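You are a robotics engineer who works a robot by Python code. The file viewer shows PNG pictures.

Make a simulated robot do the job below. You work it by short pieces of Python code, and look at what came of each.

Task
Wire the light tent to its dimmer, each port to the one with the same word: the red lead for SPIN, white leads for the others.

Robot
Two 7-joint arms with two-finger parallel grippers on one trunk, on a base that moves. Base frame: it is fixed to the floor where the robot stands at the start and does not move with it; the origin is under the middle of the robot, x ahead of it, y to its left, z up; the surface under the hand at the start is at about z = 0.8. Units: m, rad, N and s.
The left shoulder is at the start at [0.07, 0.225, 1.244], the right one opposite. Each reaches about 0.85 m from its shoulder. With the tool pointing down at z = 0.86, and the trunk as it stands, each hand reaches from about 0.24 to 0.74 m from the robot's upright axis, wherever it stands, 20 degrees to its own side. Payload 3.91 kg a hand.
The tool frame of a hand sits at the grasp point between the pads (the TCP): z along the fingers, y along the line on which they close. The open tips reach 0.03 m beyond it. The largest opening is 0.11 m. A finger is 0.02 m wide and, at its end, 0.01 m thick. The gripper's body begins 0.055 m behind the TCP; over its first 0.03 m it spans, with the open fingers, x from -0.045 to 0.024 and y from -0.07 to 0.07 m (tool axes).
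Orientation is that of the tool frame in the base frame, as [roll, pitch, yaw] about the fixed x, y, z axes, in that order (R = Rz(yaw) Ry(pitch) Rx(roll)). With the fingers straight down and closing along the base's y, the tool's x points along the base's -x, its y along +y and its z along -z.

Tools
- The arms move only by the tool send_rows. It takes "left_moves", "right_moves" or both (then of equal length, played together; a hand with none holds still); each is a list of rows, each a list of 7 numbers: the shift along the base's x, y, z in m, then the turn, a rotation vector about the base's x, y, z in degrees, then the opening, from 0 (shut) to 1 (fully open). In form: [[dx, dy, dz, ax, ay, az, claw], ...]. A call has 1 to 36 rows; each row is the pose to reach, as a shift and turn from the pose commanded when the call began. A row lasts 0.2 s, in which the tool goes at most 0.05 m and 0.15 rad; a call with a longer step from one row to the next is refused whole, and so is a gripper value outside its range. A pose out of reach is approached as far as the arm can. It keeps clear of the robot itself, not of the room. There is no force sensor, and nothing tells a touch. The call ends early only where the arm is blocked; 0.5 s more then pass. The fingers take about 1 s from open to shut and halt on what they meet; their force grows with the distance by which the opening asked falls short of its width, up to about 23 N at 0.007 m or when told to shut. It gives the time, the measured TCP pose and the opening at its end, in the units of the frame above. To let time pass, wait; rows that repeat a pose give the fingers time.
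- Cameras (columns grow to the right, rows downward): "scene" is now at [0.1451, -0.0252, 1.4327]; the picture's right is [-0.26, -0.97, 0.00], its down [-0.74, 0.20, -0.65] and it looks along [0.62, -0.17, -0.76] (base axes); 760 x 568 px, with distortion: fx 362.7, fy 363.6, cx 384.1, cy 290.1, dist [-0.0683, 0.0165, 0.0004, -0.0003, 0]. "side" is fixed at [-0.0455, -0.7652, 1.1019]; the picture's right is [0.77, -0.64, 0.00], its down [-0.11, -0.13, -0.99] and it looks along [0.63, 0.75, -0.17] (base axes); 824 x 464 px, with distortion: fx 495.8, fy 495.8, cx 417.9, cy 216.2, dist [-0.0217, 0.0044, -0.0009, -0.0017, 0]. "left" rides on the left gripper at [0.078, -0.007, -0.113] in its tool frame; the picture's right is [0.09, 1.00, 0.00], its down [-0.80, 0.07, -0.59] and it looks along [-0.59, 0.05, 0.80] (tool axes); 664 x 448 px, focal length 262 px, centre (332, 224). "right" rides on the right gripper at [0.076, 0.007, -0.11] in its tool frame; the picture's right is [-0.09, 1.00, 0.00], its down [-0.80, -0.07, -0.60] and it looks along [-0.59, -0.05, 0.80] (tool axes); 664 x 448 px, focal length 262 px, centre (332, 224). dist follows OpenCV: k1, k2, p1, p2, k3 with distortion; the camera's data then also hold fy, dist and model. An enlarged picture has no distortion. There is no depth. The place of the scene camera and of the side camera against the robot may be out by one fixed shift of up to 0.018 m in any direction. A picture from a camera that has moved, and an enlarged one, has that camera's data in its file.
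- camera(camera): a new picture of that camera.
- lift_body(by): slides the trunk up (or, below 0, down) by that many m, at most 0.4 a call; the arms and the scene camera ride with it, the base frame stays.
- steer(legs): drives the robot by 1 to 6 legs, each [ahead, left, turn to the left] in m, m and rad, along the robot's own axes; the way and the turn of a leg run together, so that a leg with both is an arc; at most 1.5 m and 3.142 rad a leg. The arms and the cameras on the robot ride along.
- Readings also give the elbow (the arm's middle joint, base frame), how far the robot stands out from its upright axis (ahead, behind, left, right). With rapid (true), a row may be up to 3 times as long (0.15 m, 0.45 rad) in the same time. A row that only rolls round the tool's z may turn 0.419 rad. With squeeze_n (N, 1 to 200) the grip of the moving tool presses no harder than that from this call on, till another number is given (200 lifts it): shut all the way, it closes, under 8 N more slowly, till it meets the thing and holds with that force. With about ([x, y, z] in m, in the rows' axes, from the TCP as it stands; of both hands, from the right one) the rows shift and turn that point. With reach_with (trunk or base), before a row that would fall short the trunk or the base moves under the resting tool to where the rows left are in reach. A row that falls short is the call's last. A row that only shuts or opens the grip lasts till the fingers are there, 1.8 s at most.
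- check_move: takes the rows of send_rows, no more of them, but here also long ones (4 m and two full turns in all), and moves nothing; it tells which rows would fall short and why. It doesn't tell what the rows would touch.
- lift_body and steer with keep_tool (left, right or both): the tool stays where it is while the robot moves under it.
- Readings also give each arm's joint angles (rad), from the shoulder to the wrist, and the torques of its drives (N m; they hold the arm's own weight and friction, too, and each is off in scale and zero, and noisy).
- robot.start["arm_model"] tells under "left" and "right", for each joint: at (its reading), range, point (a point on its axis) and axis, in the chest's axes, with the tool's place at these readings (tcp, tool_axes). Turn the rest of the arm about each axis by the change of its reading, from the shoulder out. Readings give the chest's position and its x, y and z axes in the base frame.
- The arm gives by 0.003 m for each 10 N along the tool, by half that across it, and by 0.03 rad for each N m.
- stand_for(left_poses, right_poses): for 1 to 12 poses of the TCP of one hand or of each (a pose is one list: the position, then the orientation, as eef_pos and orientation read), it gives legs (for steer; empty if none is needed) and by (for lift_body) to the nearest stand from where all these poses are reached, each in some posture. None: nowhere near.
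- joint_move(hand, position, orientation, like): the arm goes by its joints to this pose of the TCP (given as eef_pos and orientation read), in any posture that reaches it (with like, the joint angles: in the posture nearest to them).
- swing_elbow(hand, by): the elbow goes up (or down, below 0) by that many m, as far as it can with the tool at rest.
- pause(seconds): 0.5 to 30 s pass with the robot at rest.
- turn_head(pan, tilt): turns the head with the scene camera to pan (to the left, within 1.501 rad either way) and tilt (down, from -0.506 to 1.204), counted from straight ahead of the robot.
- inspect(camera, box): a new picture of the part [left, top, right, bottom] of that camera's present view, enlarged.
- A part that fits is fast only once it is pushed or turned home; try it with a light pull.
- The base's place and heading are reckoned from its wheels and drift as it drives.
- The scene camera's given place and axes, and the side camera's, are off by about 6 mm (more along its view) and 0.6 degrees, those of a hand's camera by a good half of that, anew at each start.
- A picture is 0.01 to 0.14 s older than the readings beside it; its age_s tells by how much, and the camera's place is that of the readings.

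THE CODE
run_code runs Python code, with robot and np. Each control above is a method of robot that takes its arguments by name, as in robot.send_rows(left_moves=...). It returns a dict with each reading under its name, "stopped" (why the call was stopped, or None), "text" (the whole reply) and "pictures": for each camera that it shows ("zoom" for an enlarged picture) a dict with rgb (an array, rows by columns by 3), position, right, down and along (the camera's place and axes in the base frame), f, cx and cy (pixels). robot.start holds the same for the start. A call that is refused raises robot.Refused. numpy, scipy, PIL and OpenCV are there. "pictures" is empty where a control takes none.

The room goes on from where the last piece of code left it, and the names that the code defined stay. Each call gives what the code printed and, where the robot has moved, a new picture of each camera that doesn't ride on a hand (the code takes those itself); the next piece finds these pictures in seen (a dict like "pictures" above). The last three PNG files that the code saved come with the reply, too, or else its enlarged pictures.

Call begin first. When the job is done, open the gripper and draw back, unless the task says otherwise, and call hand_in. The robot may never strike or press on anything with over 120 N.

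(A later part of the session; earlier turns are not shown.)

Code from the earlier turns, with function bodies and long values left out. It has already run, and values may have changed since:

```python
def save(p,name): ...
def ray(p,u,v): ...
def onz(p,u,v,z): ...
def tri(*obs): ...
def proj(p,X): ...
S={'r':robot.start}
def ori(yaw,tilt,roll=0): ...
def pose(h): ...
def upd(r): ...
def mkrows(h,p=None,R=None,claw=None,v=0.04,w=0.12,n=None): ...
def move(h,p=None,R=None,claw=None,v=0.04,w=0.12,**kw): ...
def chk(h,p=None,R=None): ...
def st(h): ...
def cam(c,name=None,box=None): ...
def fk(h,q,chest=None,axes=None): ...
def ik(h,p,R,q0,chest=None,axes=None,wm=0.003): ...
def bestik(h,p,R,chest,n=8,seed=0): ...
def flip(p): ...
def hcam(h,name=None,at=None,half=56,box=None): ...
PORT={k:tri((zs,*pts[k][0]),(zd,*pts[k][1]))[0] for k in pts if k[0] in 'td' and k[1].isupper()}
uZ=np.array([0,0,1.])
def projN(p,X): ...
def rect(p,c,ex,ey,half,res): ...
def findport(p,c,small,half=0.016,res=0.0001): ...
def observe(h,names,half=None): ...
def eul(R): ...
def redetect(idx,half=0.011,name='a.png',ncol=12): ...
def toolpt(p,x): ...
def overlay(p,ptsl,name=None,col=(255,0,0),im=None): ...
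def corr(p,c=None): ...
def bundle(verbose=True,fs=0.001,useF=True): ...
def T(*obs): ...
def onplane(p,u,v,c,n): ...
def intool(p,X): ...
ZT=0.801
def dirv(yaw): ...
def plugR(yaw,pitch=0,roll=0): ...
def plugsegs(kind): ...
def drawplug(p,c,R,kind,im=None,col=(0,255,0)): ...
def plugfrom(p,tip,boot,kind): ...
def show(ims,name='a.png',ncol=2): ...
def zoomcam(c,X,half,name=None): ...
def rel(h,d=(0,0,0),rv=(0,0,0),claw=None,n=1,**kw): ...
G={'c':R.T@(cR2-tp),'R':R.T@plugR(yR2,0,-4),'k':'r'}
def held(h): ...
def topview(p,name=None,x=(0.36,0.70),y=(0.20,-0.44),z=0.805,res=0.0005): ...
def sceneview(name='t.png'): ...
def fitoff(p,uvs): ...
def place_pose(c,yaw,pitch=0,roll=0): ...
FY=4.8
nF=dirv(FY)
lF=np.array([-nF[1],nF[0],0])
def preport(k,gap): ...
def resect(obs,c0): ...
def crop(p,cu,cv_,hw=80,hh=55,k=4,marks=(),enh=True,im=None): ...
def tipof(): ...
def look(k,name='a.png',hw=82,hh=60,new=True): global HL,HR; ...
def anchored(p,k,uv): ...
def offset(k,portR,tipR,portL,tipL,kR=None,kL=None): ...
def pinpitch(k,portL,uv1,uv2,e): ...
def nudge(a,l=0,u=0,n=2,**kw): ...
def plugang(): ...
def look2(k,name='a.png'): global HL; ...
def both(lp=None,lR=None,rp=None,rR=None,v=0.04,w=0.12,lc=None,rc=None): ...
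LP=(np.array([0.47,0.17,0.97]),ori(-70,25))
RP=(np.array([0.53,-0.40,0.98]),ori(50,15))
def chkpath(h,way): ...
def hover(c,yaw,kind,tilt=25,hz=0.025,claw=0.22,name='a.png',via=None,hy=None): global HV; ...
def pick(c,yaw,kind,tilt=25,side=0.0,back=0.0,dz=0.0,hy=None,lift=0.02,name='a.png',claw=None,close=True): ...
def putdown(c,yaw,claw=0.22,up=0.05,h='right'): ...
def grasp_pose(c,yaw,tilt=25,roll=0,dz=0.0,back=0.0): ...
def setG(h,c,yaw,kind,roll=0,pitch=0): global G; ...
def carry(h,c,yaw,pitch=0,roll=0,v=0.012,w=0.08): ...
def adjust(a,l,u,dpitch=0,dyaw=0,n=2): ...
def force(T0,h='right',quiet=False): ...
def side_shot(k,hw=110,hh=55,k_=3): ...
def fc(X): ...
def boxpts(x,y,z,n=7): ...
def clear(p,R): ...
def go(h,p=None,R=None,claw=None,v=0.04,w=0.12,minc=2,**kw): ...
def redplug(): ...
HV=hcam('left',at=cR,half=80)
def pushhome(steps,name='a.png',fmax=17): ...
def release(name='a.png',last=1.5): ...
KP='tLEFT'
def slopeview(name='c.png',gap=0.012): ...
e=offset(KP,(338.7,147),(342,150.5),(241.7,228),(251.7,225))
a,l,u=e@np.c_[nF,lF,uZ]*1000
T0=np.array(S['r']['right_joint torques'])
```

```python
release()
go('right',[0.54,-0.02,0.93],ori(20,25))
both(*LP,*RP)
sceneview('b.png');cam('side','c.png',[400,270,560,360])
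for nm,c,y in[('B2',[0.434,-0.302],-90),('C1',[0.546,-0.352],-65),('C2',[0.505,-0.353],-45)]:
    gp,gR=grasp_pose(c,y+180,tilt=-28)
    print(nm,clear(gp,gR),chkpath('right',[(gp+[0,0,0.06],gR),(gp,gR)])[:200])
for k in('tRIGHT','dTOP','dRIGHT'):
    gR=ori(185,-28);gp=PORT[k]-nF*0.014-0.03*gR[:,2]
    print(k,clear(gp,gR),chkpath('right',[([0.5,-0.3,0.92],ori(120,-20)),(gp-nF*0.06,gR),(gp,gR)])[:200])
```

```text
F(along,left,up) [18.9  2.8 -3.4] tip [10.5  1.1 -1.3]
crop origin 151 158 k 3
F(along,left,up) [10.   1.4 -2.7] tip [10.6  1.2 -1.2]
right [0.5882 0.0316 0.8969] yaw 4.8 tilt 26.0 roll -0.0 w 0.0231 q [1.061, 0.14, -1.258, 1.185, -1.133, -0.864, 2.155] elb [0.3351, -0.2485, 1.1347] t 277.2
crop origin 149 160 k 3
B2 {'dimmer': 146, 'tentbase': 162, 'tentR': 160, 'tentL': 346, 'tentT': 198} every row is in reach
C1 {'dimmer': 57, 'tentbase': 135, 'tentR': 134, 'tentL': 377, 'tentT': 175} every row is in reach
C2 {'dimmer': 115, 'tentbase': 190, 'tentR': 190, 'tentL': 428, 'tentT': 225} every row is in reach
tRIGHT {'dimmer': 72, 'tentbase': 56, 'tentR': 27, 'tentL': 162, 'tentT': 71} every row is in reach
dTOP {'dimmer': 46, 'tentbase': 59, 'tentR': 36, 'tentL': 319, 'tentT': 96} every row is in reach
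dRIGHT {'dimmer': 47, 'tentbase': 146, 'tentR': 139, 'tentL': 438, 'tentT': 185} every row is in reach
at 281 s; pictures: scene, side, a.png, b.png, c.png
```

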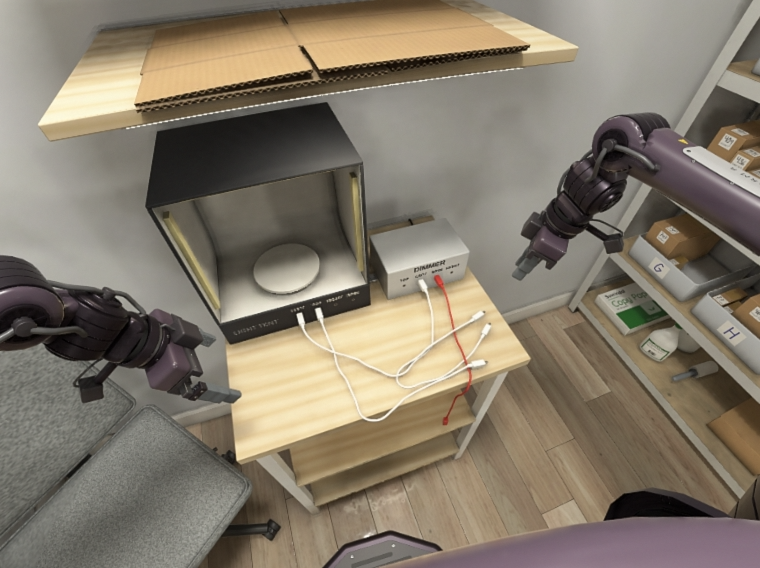

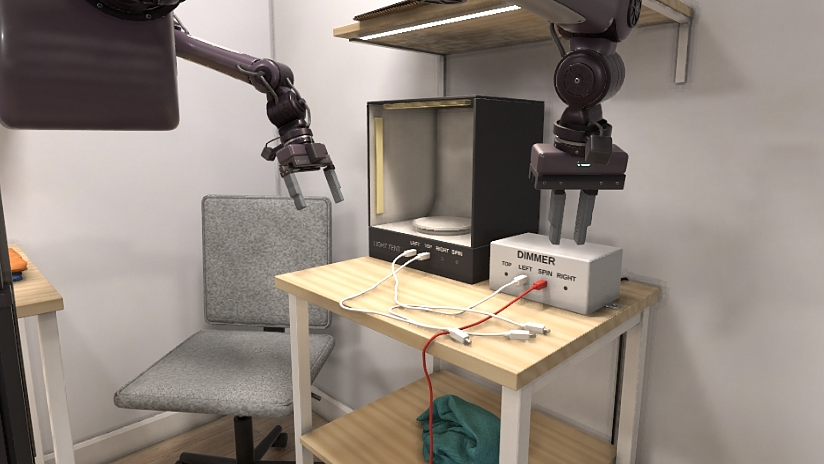

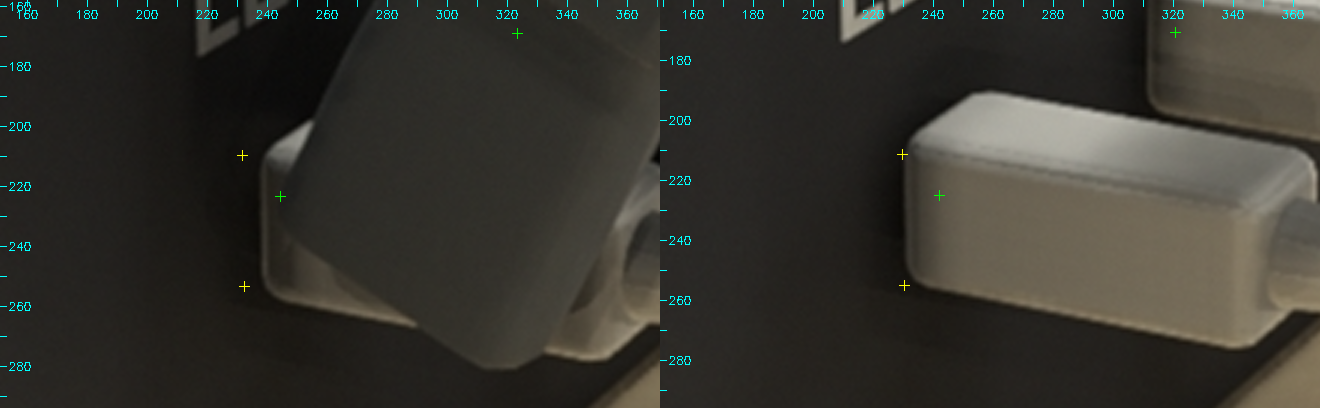

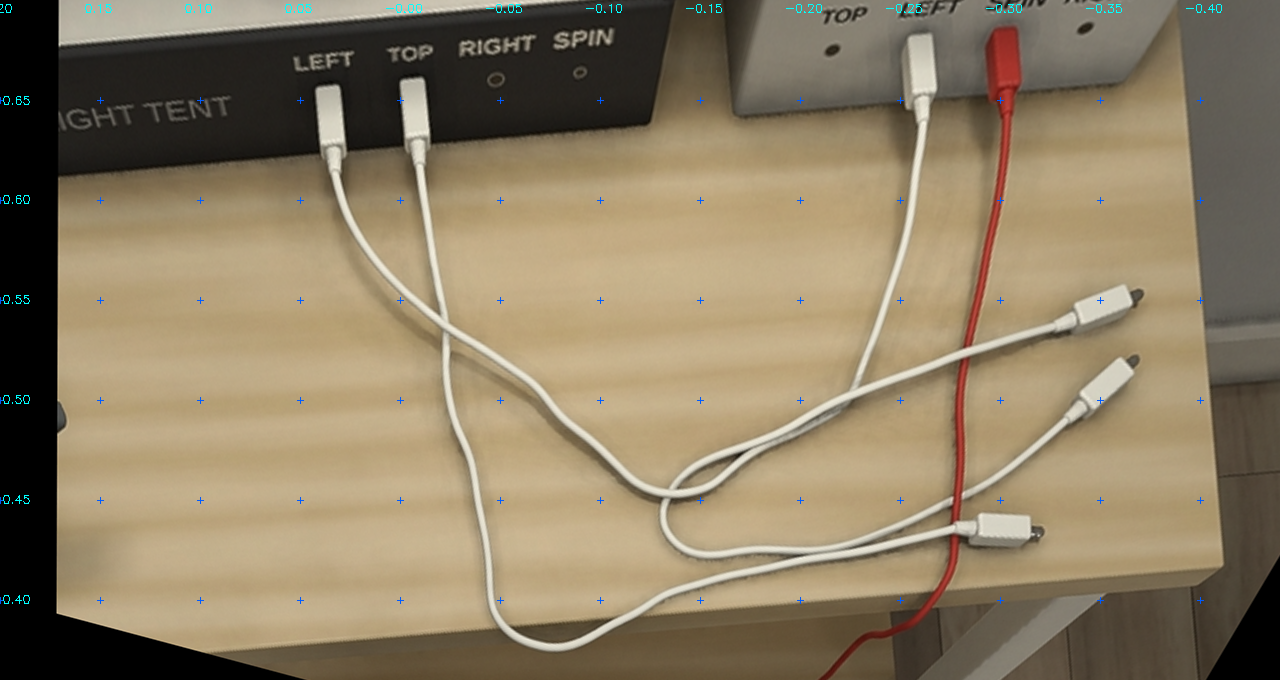

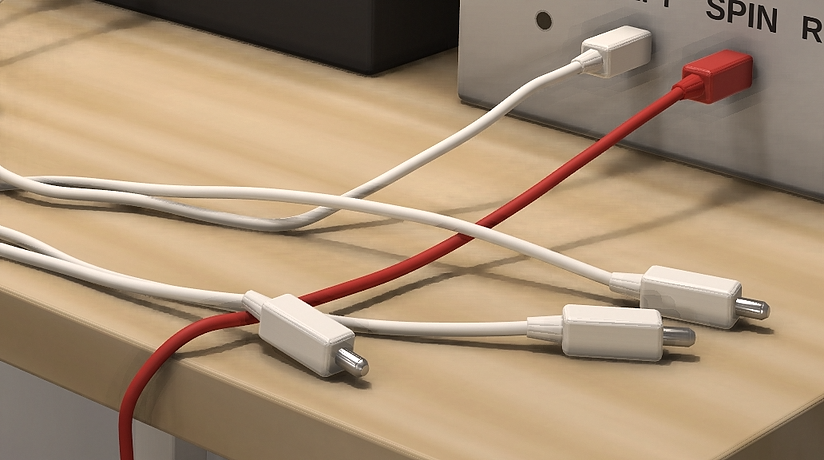

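```python
hover([0.433,-0.302],-90,'w',tilt=-15,hy=90,hz=0.035,via=([0.46,-0.34,0.93],ori(75,0)))
```

```text
right [ 0.4343 -0.2956  0.8673] yaw 90.1 tilt -14.9 roll 0.4 w 0.0237 q [1.461, 0.841, -1.958, 1.726, -1.326, -0.304, 0.913] elb [0.2815, -0.436, 1.2504] t 285.4
at 285 s; pictures: scene, side, a.png
```

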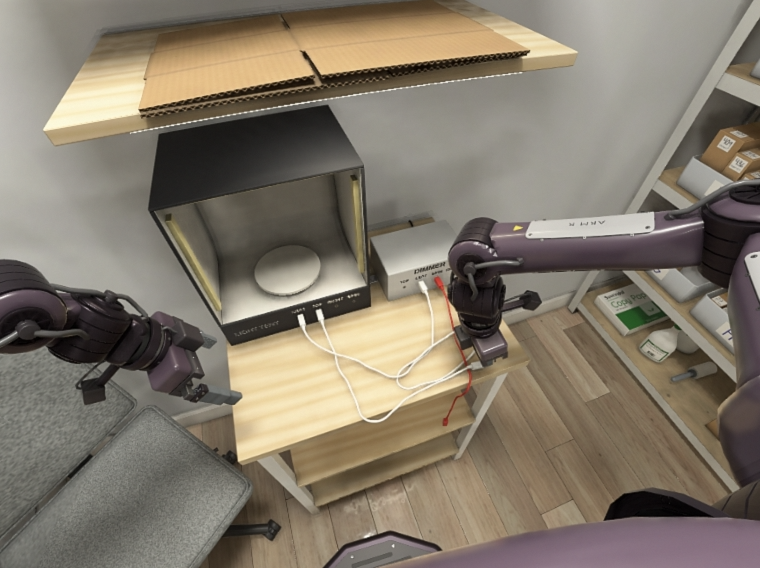

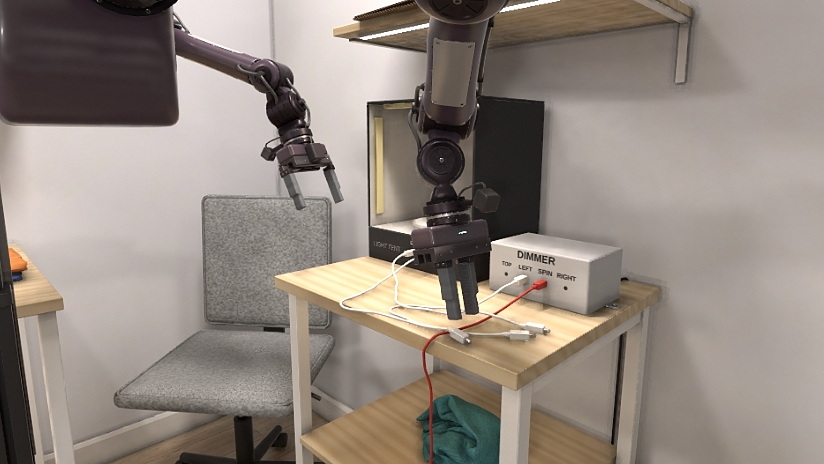

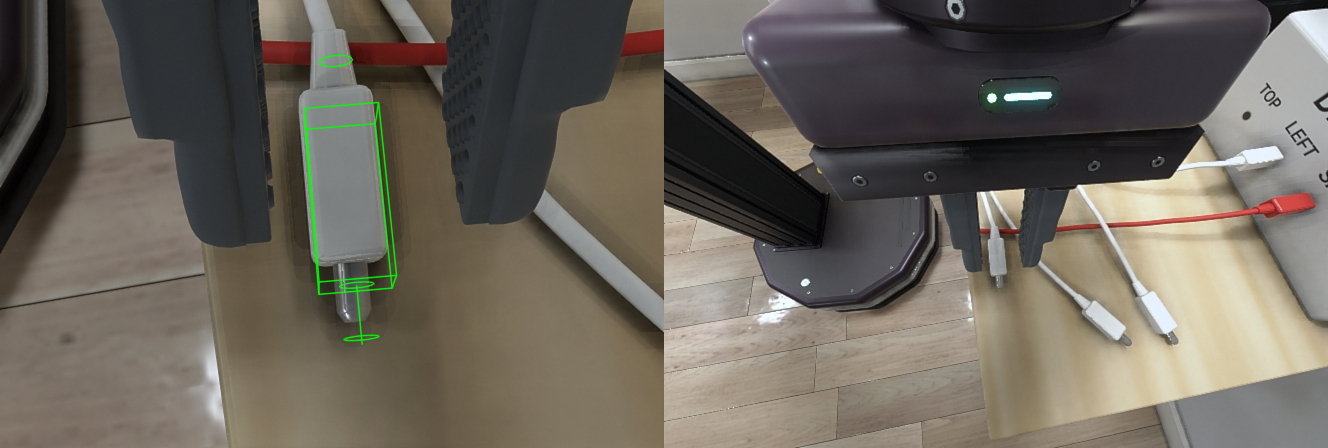

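```python
q=corr(HV);a=onz(q,356,320,0.8045);b=onz(q,328,31,0.817);c=(a+b)/2;d=a-b;yaw=np.degrees(np.arctan2(d[1],d[0]));print(c,yaw,np.linalg.norm(d))
pick(c,yaw,'w',tilt=-13,hy=yaw+180,back=0.001,dz=0.004,claw=0.2,lift=0.015)
s_,c_=np.sin(np.radians(28)),np.cos(np.radians(28))
GREV=np.c_[[c_,0,s_],[0,-1,0],[s_,0,-c_]];print(G['R'],GREV,np.linalg.det(GREV))
```

```text
[ 0.4322 -0.2988  0.8107] -88.97687041711227 0.04632343459662849
right [ 0.4303 -0.2932  0.8374] yaw 91.5 tilt -13.1 roll -0.2 w 0.022 q [1.398, 0.838, -1.97, 1.691, -1.227, -0.335, 0.85] elb [0.2789, -0.4373, 1.239] t 287.6
{'c': array([-0.0013,  0.    ,  0.0282]), 'R': array([[ 0.9739, -0.    ,  0.227 ],
       [ 0.    , -1.    ,  0.    ],
       [ 0.227 , -0.    , -0.9739]]), 'k': 'w'}
right [ 0.434  -0.2944  0.8516] yaw 91.5 tilt -13.1 roll -0.2 w 0.0109 q [1.424, 0.855, -1.955, 1.719, -1.262, -0.325, 0.859] elb [0.2776, -0.4378, 1.2446] t 290.2
[[ 0.9739 -0.      0.227 ]
 [ 0.     -1.      0.    ]
 [ 0.227  -0.     -0.9739]] [[ 0.8829  0.      0.4695]
 [ 0.     -1.      0.    ]
 [ 0.4695  0.     -0.8829]] 1.0000000000000002
at 290 s; pictures: scene, side, a.png
```

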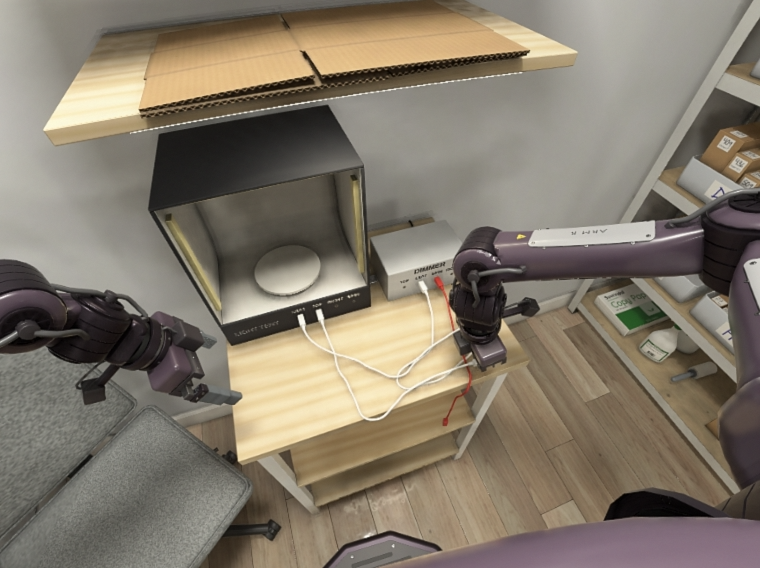

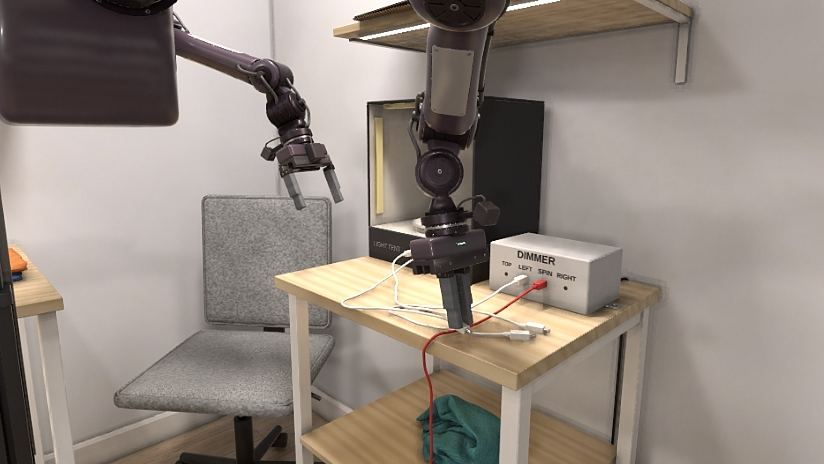

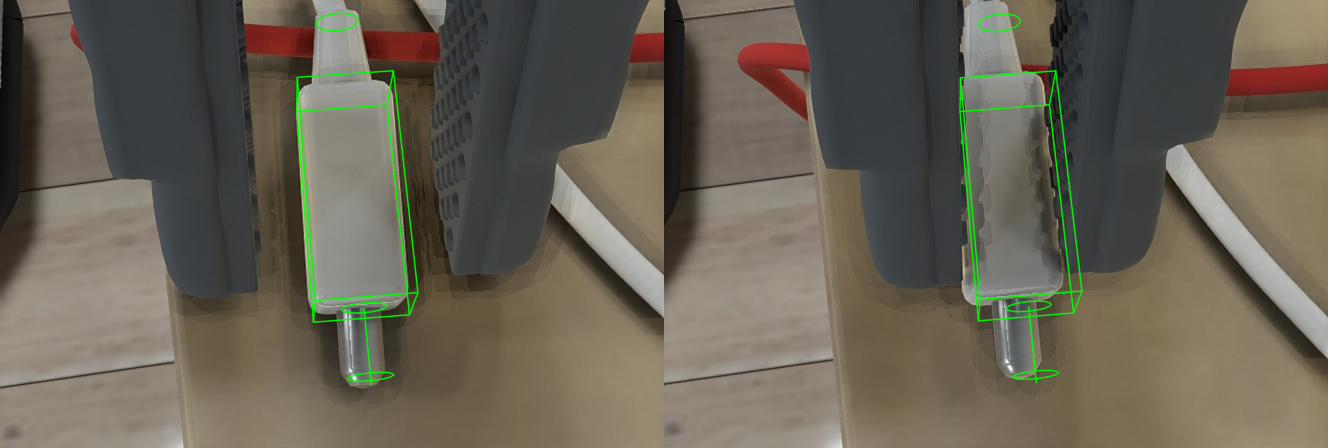

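```python
G['R']=GREV.copy()
carry('right',[0.443,-0.35,0.825],-85,v=0.01)
putdown([0.447,-0.357],-82,claw=0.2)
hover([0.545,-0.351],-65,'w',tilt=-28,hy=115,hz=0.03)
sceneview('b.png');
```

```text
right [ 0.4446 -0.3461  0.8359] yaw 98.2 tilt -28.3 roll -0.4 w 0.0109 q [1.452, 0.74, -2.14, 1.609, -1.272, -0.476, 0.82] elb [0.2986, -0.4167, 1.2479] t 293.9
right [ 0.5375 -0.3378  0.8619] yaw 114.8 tilt -27.8 roll -0.0 w 0.024 q [1.557, 0.646, -2.173, 1.435, -1.147, -0.386, 0.414] elb [0.3198, -0.3956, 1.2665] t 298.9
at 299 s; pictures: scene, side, a.png, b.png
```

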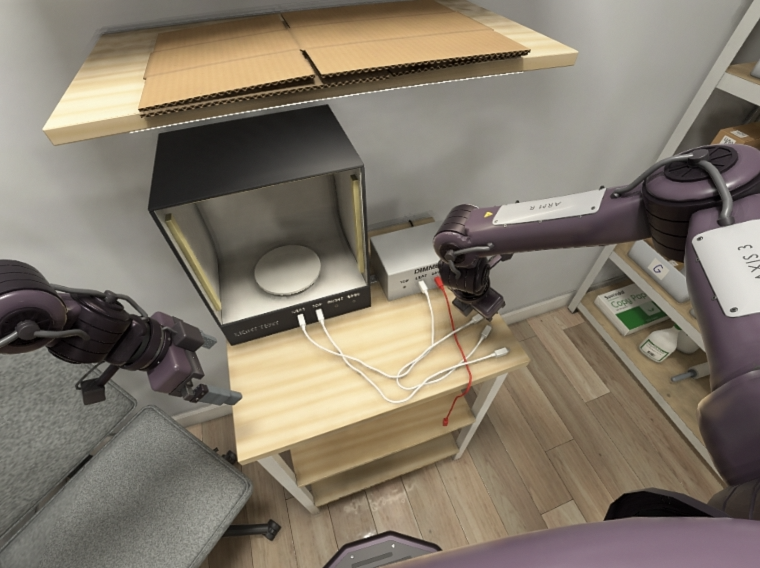

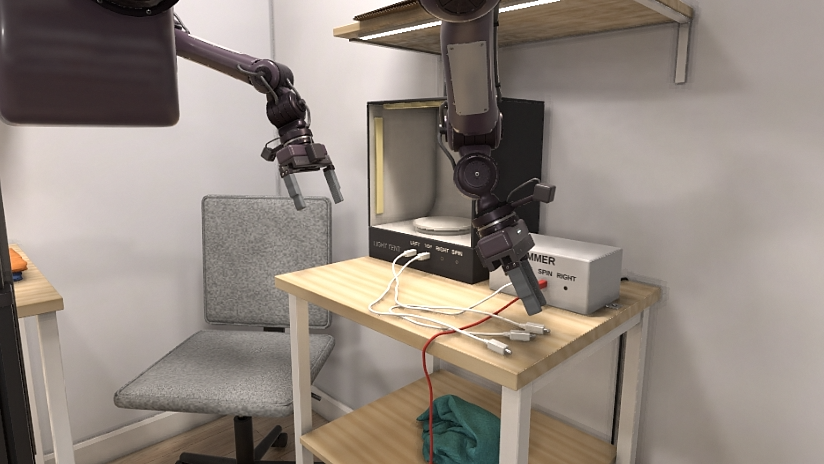

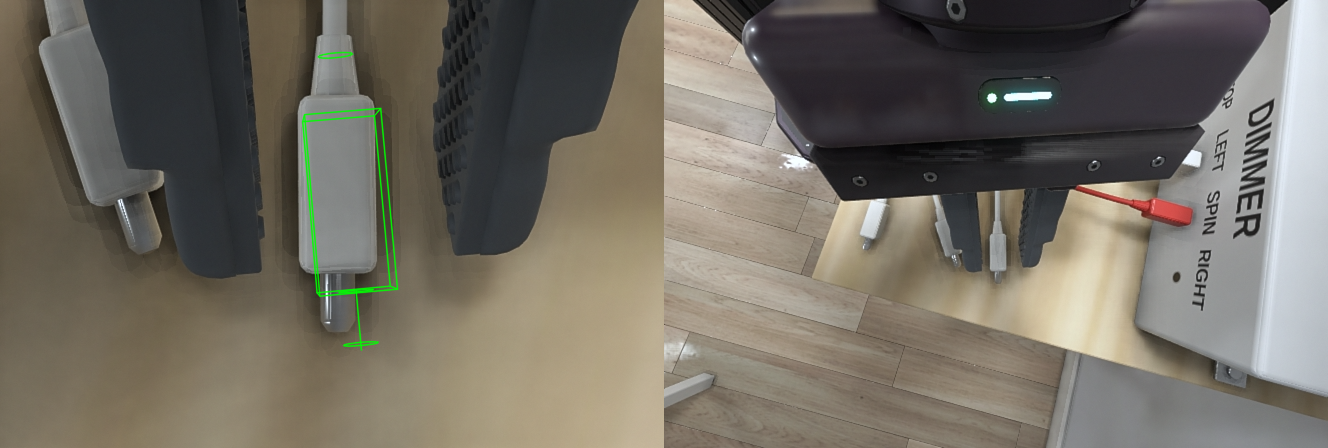

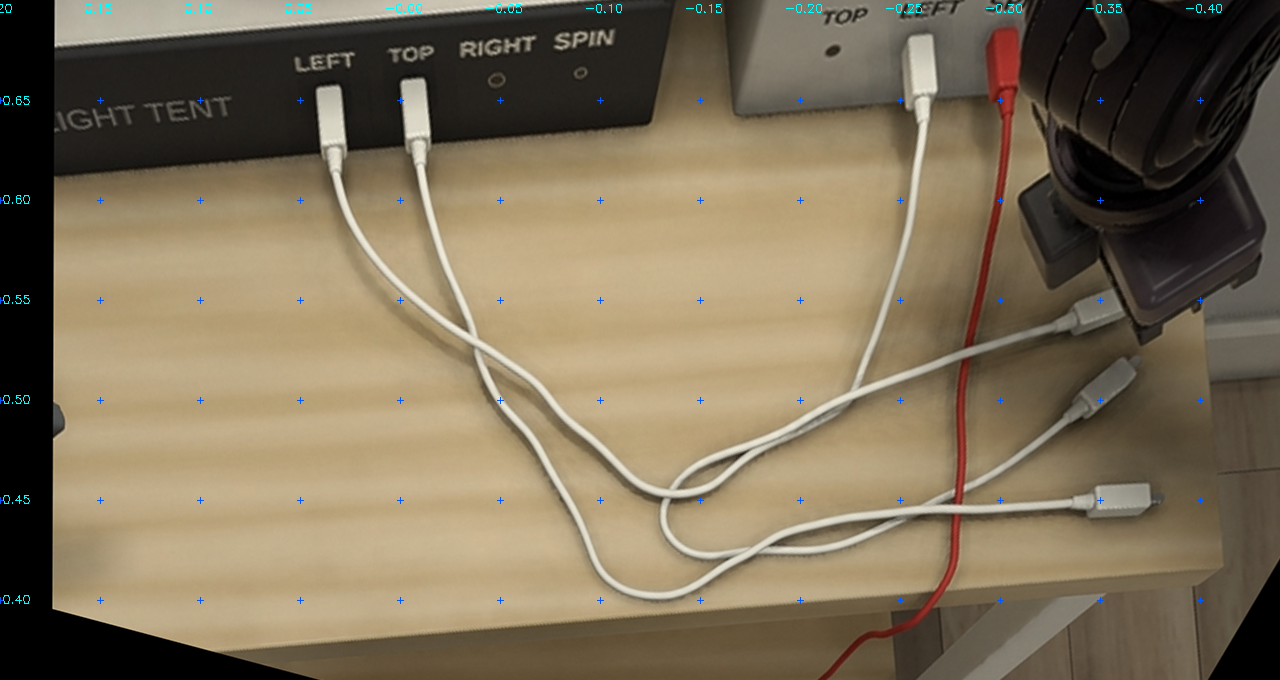

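```python
c,yaw=plugfrom(HV,(337,331),(334,37),'w')
pick(c,yaw,'w',tilt=-28,hy=yaw+180,back=0.0005,claw=0.2,lift=0.04,dz=-0.0003)
```

```text
centre [ 0.5421 -0.3489  0.807 ] yaw -69.4 len 0.0469
right [ 0.5362 -0.3362  0.8336] yaw 110.9 tilt -28.0 roll -0.1 w 0.0219 q [1.477, 0.592, -2.164, 1.337, -1.129, -0.384, 0.463] elb [0.327, -0.3769, 1.2457] t 300.9
{'c': array([-0.0007,  0.    ,  0.0301]), 'R': array([[ 0.8833, -0.    ,  0.4689],
       [ 0.    , -1.    ,  0.    ],
       [ 0.4689, -0.    , -0.8833]]), 'k': 'w'}
right [ 0.5358 -0.3358  0.8732] yaw 110.8 tilt -28.0 roll 0.0 w 0.0111 q [1.557, 0.644, -2.133, 1.428, -1.218, -0.377, 0.478] elb [0.3207, -0.3909, 1.2671] t 303.8
at 304 s; pictures: scene, side, a.png
```

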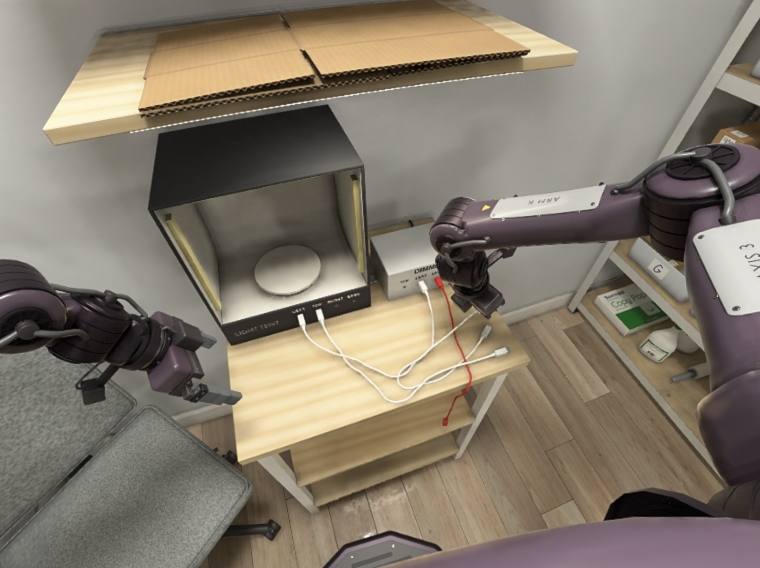

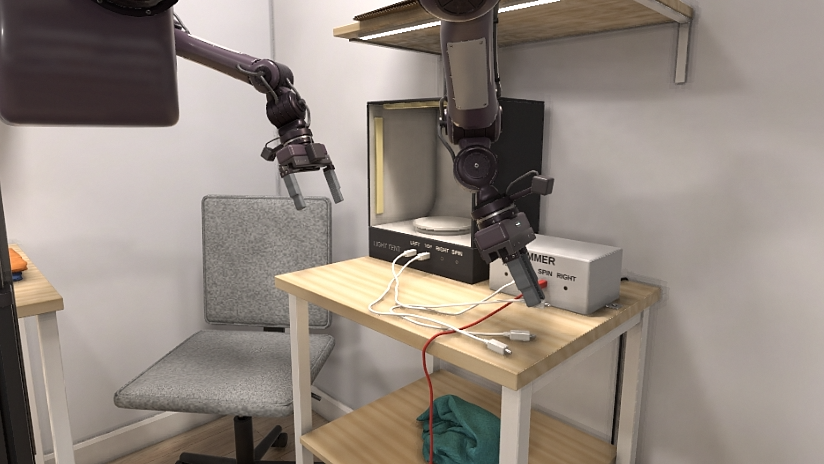

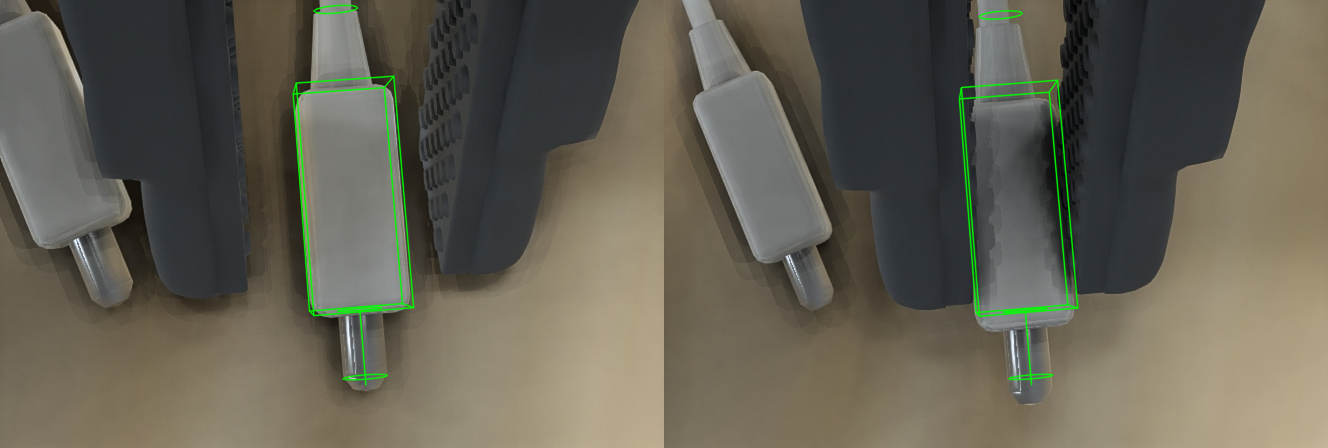

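```python
def carry(h,c,yaw,pitch=0,roll=0,v=0.012,w=0.08,minc=6):
    p,R=place_pose(c,yaw,pitch,roll)
    assert R[2,2]<-0.7
    return go(h,p,R,v=v,w=w,minc=minc)
carry('right',[0.558,-0.31,0.885],-50,pitch=5)
carry('right',[0.578,-0.23,0.905],-28,pitch=10)
carry('right',[0.582,-0.14,0.905],-5,pitch=10);st('right')
cam('side','a.png',[330,210,590,380])
carry('right',[0.585,-0.07,0.88],5,pitch=8);st('right')
cam('side','b.png',[330,210,590,380]);
```

```text
right [ 0.5646 -0.1382  0.9285] yaw 175.2 tilt -38.0 roll 0.4 w 0.0111 q [1.707, 0.532, -2.183, 1.791, -0.819, -0.639, -0.332] elb [0.3358, -0.3614, 1.3047] t 308.8
right [ 0.5673 -0.0719  0.9044] yaw -175.4 tilt -36.0 roll -0.1 w 0.0111 q [1.655, 0.38, -2.182, 1.681, -0.724, -0.565, -0.447] elb [0.352, -0.3207, 1.291] t 310.6
at 311 s; pictures: scene, side, a.png, b.png
```

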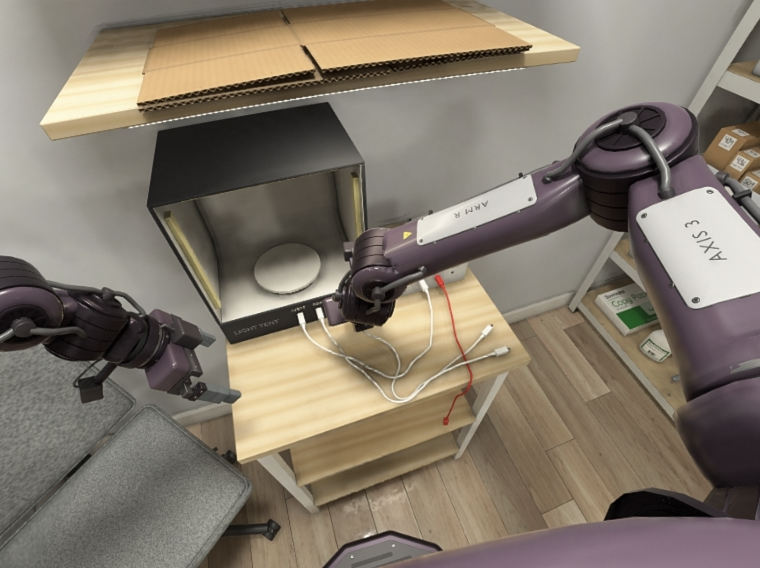

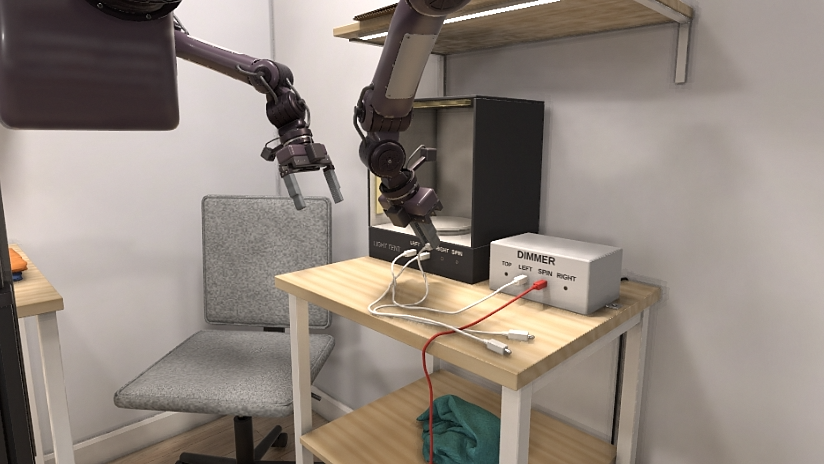

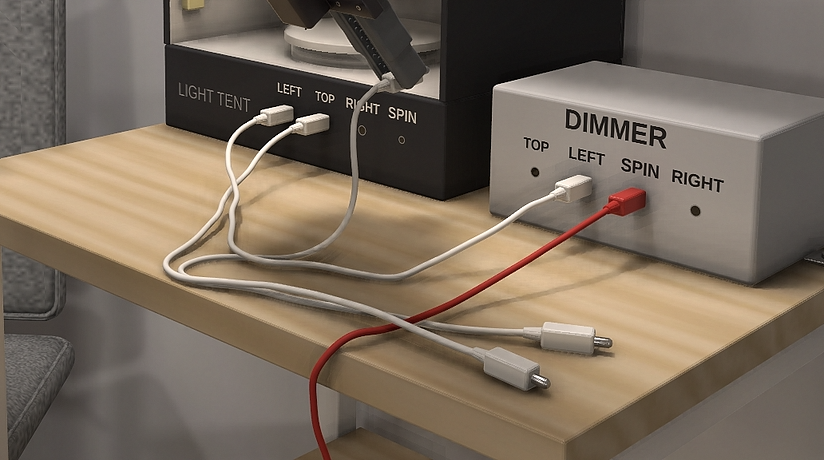

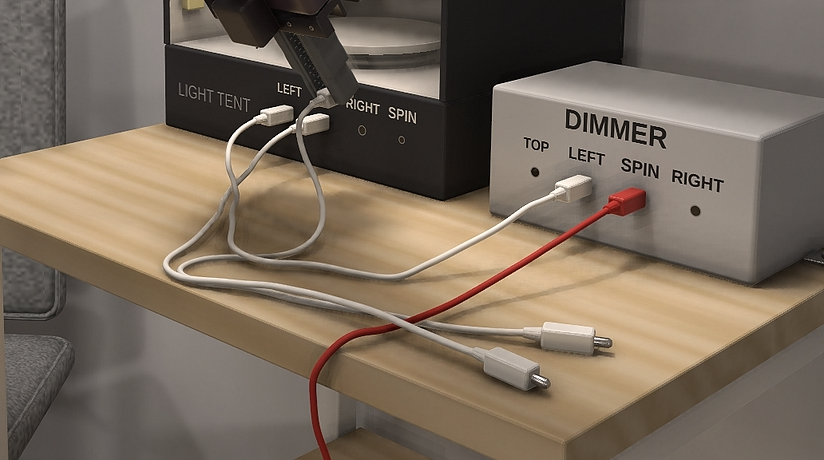

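```python
KP='tRIGHT'
carry('right',preport(KP,0.012)+uZ*0.015-lF*0.003,FY);carry('right',preport(KP,0.012),FY,v=0.006);st('right')
go('left',[0.512,0.135,0.905],ori(-68,30));st('left')
look(KP,'a.png',hh=70);slopeview('b.png');save(HR,'c.png')
```

```text
right [ 0.583  -0.0512  0.8703] yaw -175.2 tilt -28.1 roll 0.0 w 0.0111 q [1.566, 0.26, -2.145, 1.442, -0.771, -0.377, -0.489] elb [0.3658, -0.2849, 1.2642] t 313.2
left [0.5121 0.1332 0.9096] yaw -68.1 tilt 30.0 roll -0.2 w 0.11 q [1.588, 0.853, -2.059, 1.749, -0.599, 0.093, 1.265] elb [0.28, 0.4384, 1.2729] t 314.9
port [365.8 288.4] tip [351.2 180.8]
crop origin 276 165 k 4
port [247.5 222.5] tip [295.5 222.1]
crop origin 189 152 k 4
crop origin 194 171 k 4
at 315 s; pictures: scene, side, a.png, b.png, c.png
```

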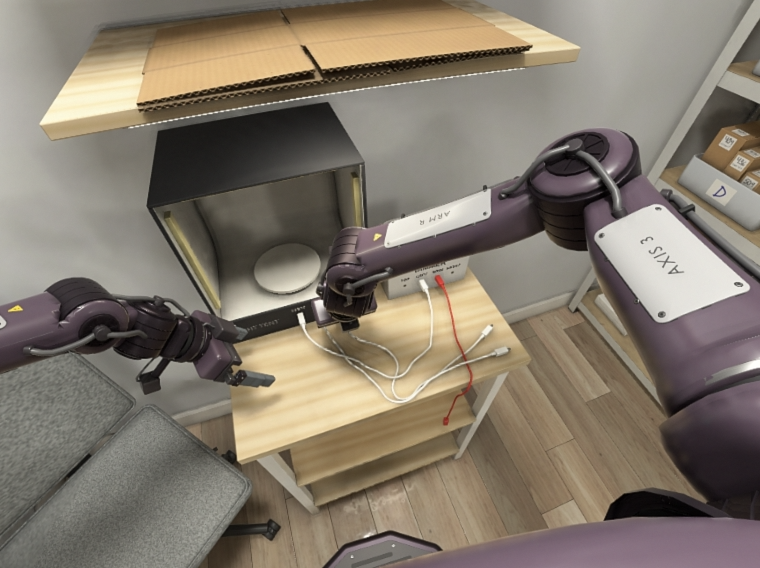

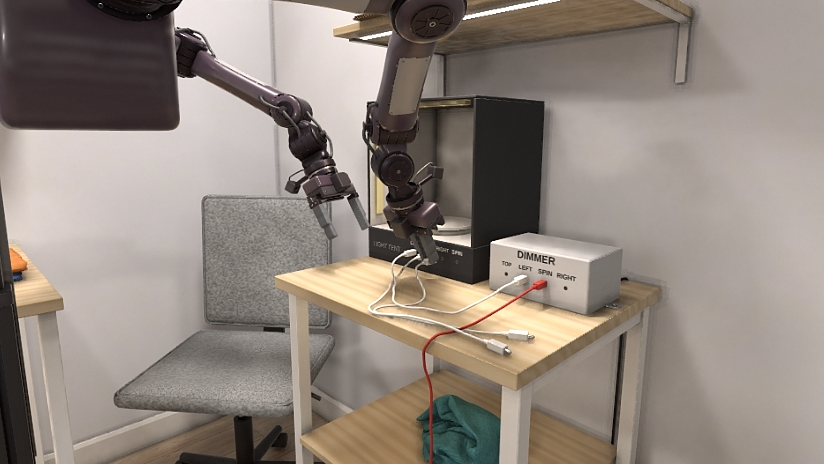

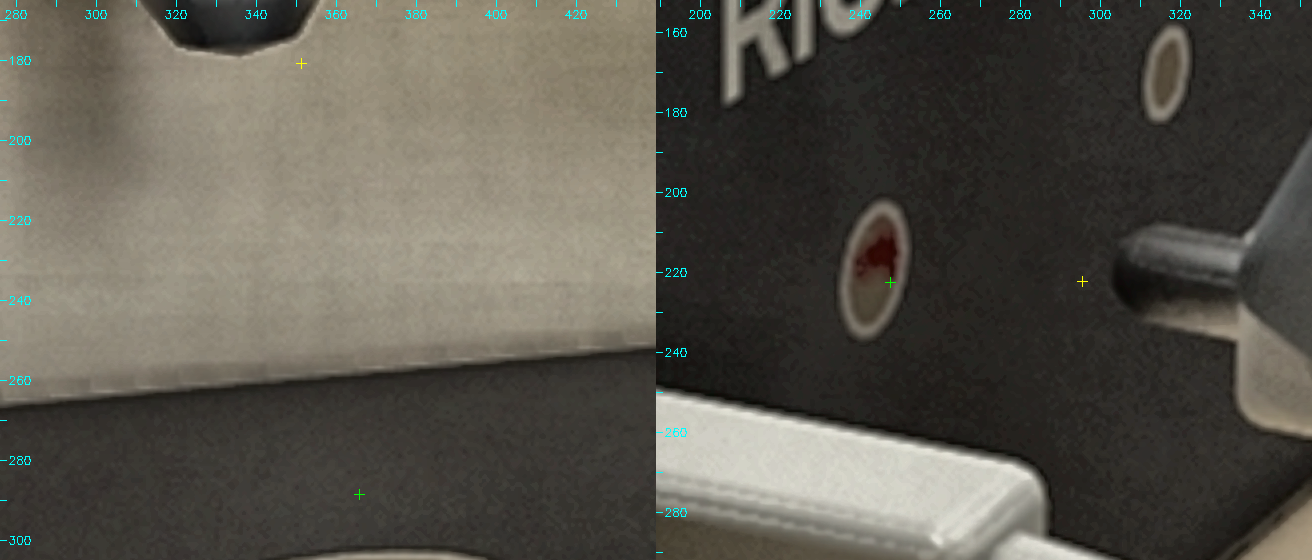

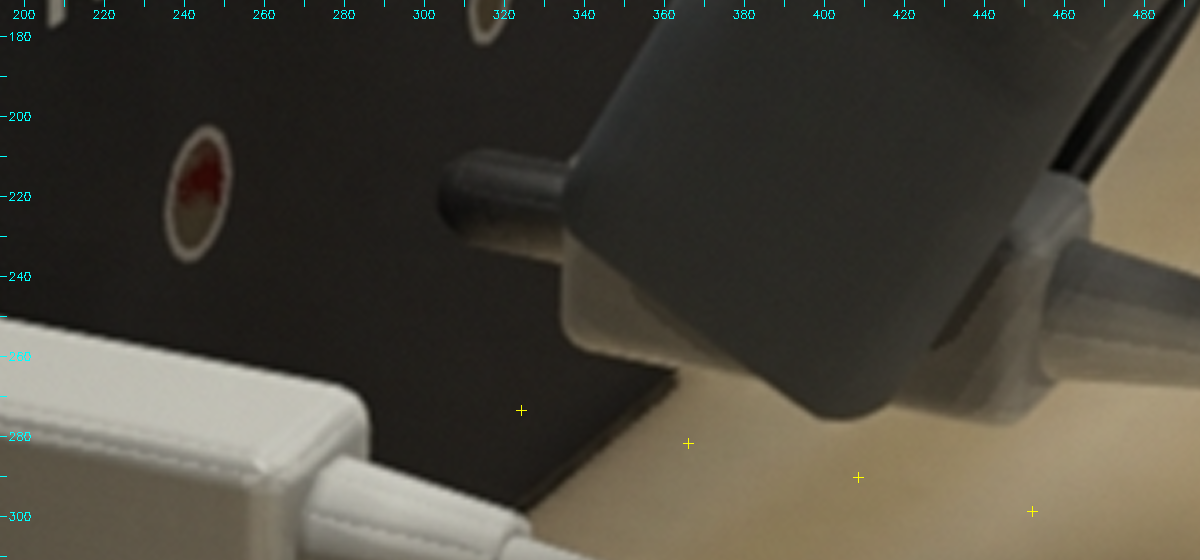

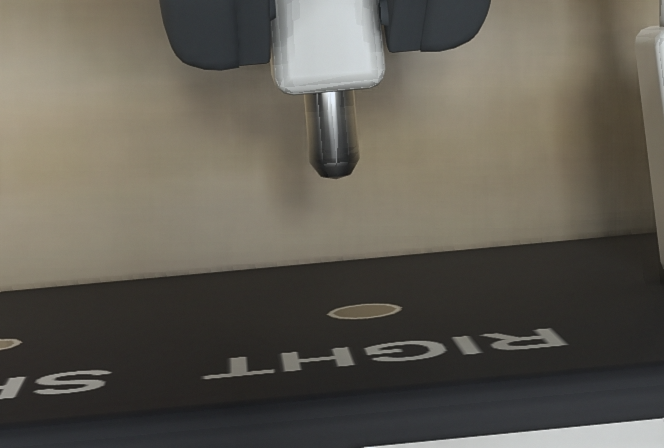

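```python
e=offset(KP,(364.5,311.3),(335,177),(243.7,219.3),(306,221))
def pinyaw(portR,uv1,uv2,e,edge=None):
    q=anchored(HR,KP,portR);z=PORT[KP][2]+e[2];d=onz(q,*uv1,z)-onz(q,*uv2,z);y=np.degrees(np.arctan2(d[1],d[0]));print('pin yaw %.1f'%y)
    if edge: d=onz(q,*edge[0],ZT)-onz(q,*edge[1],ZT);print('face yaw %.1f'%((np.degrees(np.arctan2(d[1],d[0]))+180)%180-90))
pinyaw((364.5,311.3),(333.7,160),(329.8,93),e,((0,292),(640,235)))
a,l,u=e@np.c_[nF,lF,uZ]*1000
adjust(-a-3.5,-l,-u,dpitch=0.7,n=3);look(KP,'a.png');save(HR,'b.png')
```

```text
tip - port: along -14.51 left -2.09 up 1.54 mm; res [0.0, 0.0]
pin yaw 3.4
face yaw 4.8
port [365.4 296.3] tip [380.5 292.6]
crop origin 291 234 k 4
port [247.2 222.6] tip [244.5 227.1]
crop origin 164 165 k 4
at 316 s; pictures: scene, side, a.png, b.png
```

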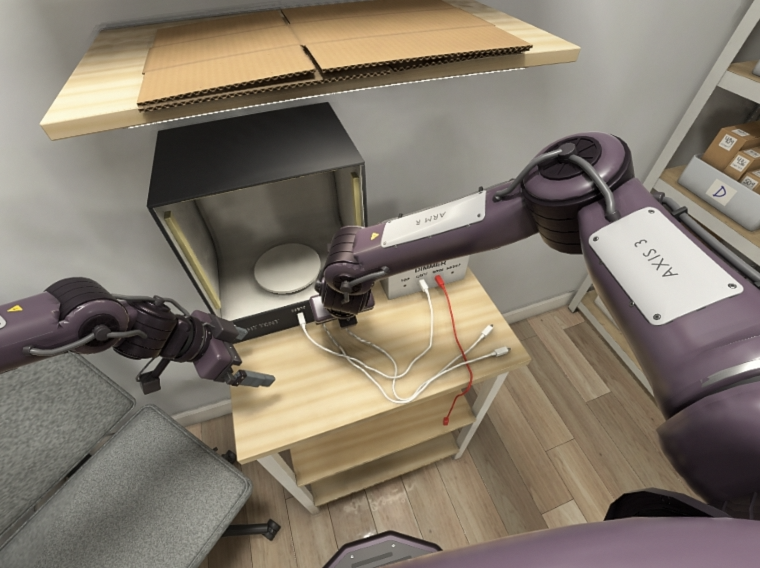

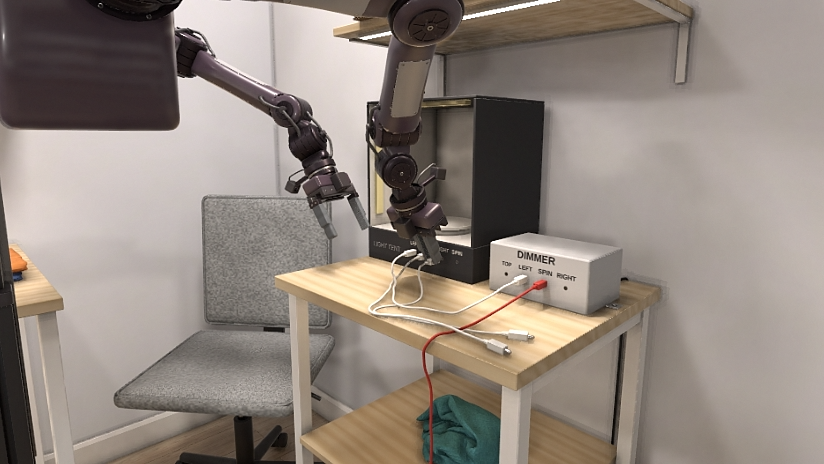

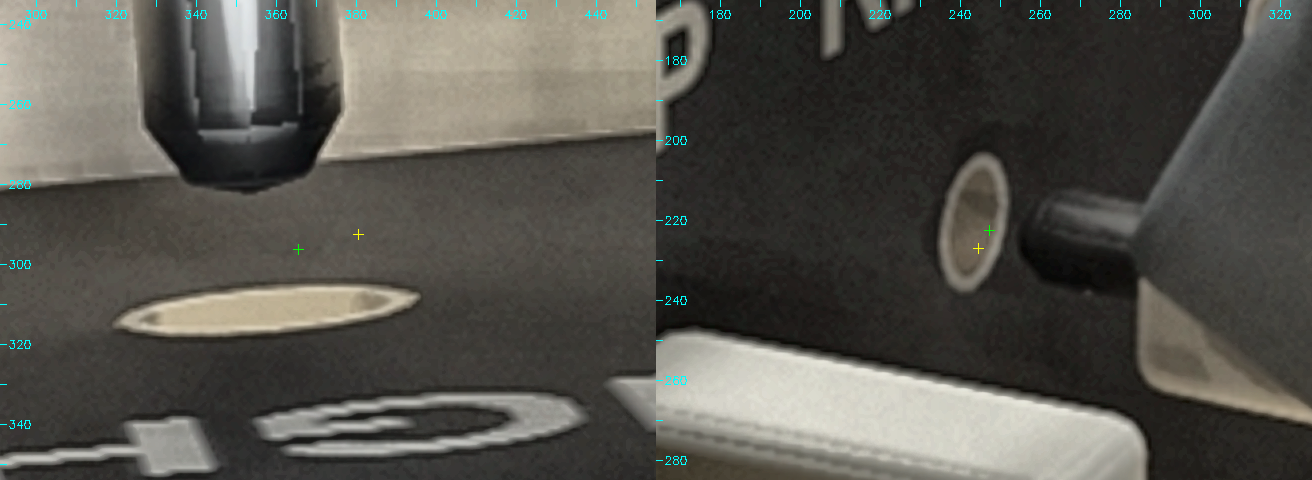

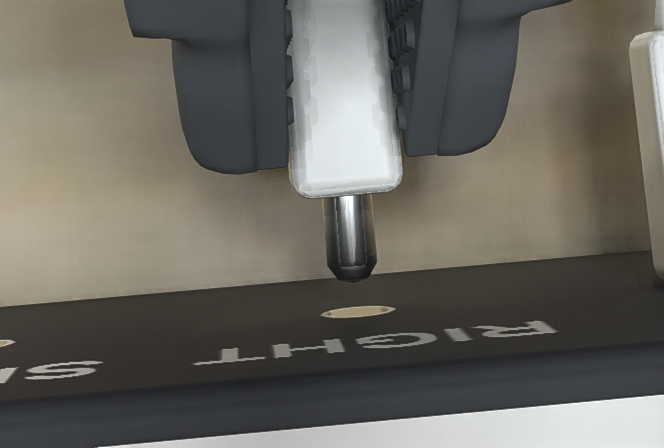

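```python
e=offset(KP,(358,311.5),(353,280),(243.3,220.5),(257.5,224.5))
a,l,u=e@np.c_[nF,lF,uZ]*1000
adjust(1.2,-l,-u,dyaw=1.0,n=2);look(KP,'a.png')
```

```text
tip - port: along -3.36 left -0.27 up -0.43 mm; res [0.0001, 0.0001]
port [365.3 298.3] tip [386.1 301.7]
crop origin 294 240 k 4
port [247.3 222.7] tip [240.6 226.2]
crop origin 162 164 k 4
at 317 s; pictures: scene, side, a.png
```

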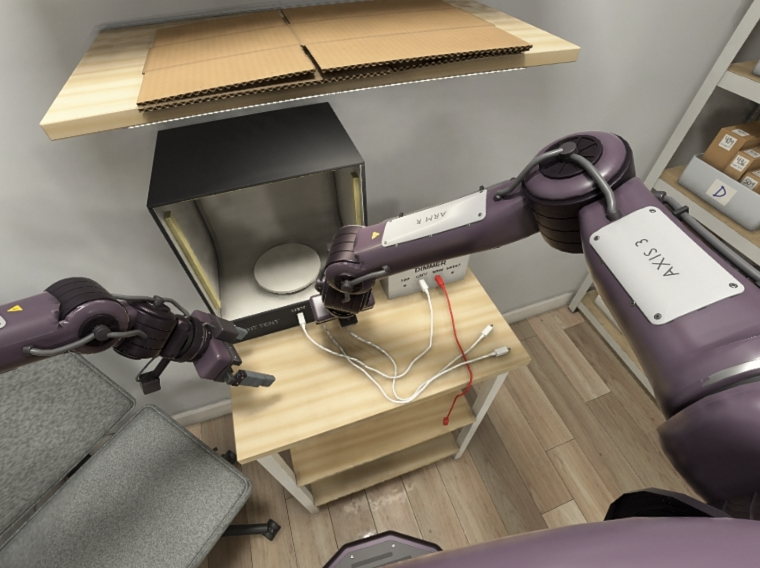

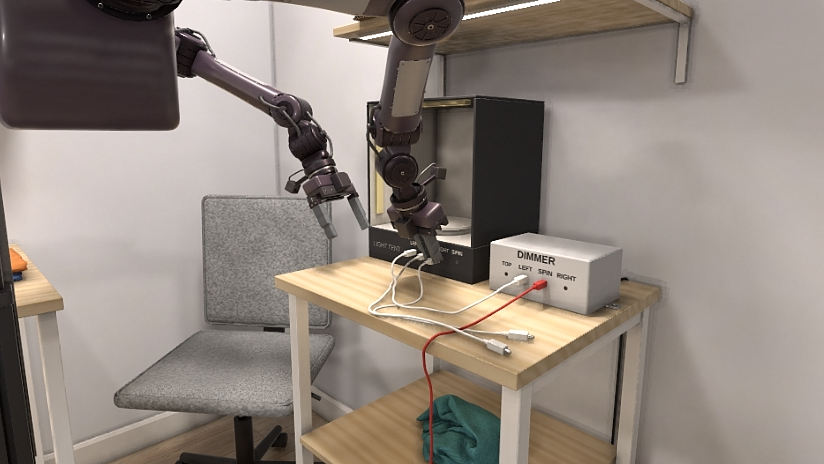

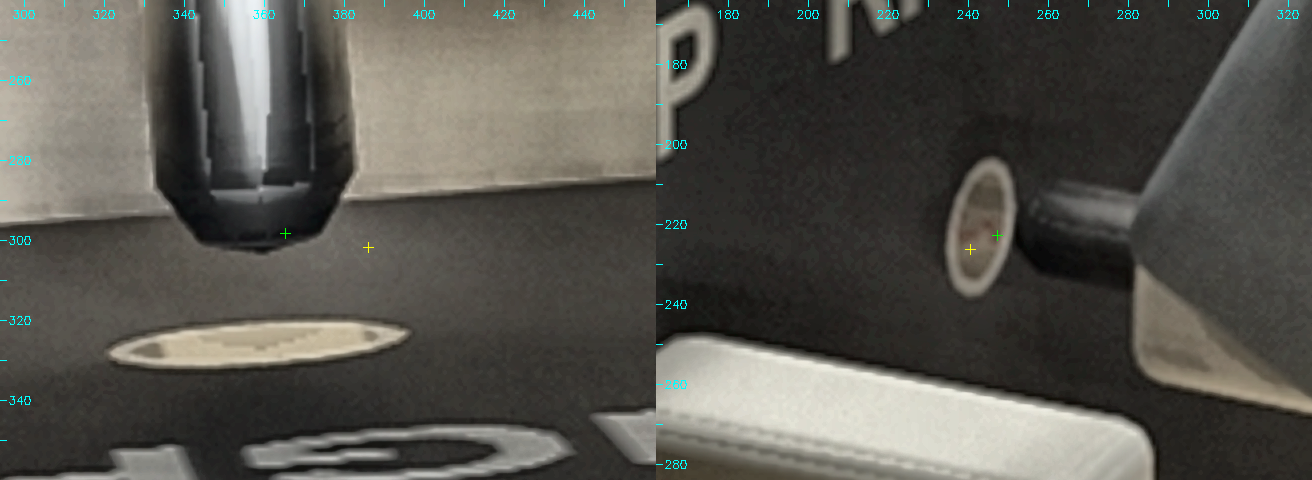

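```python
e=offset(KP,(358.7,326),(359,301),(243.3,220.5),(254.5,221.5))
a,l,u=e@np.c_[nF,lF,uZ]*1000
T0=np.array(S['r']['right_joint torques'])
nudge(-a+3,-l,-u,n=3);force(T0);look(KP)
```

```text
tip - port: along -2.76 left 0.14 up 0.33 mm; res [0.0001, 0.0001]
F(along,left,up) [2.5 1.5 0.1] tip [ 4.7  1.5 -1.1]
port [364.5 298.4] tip [380.3 340.5]
crop origin 290 259 k 4
port [245.3 223.9] tip [223.7 227.1]
crop origin 152 166 k 4
at 317 s; pictures: scene, side, a.png
```

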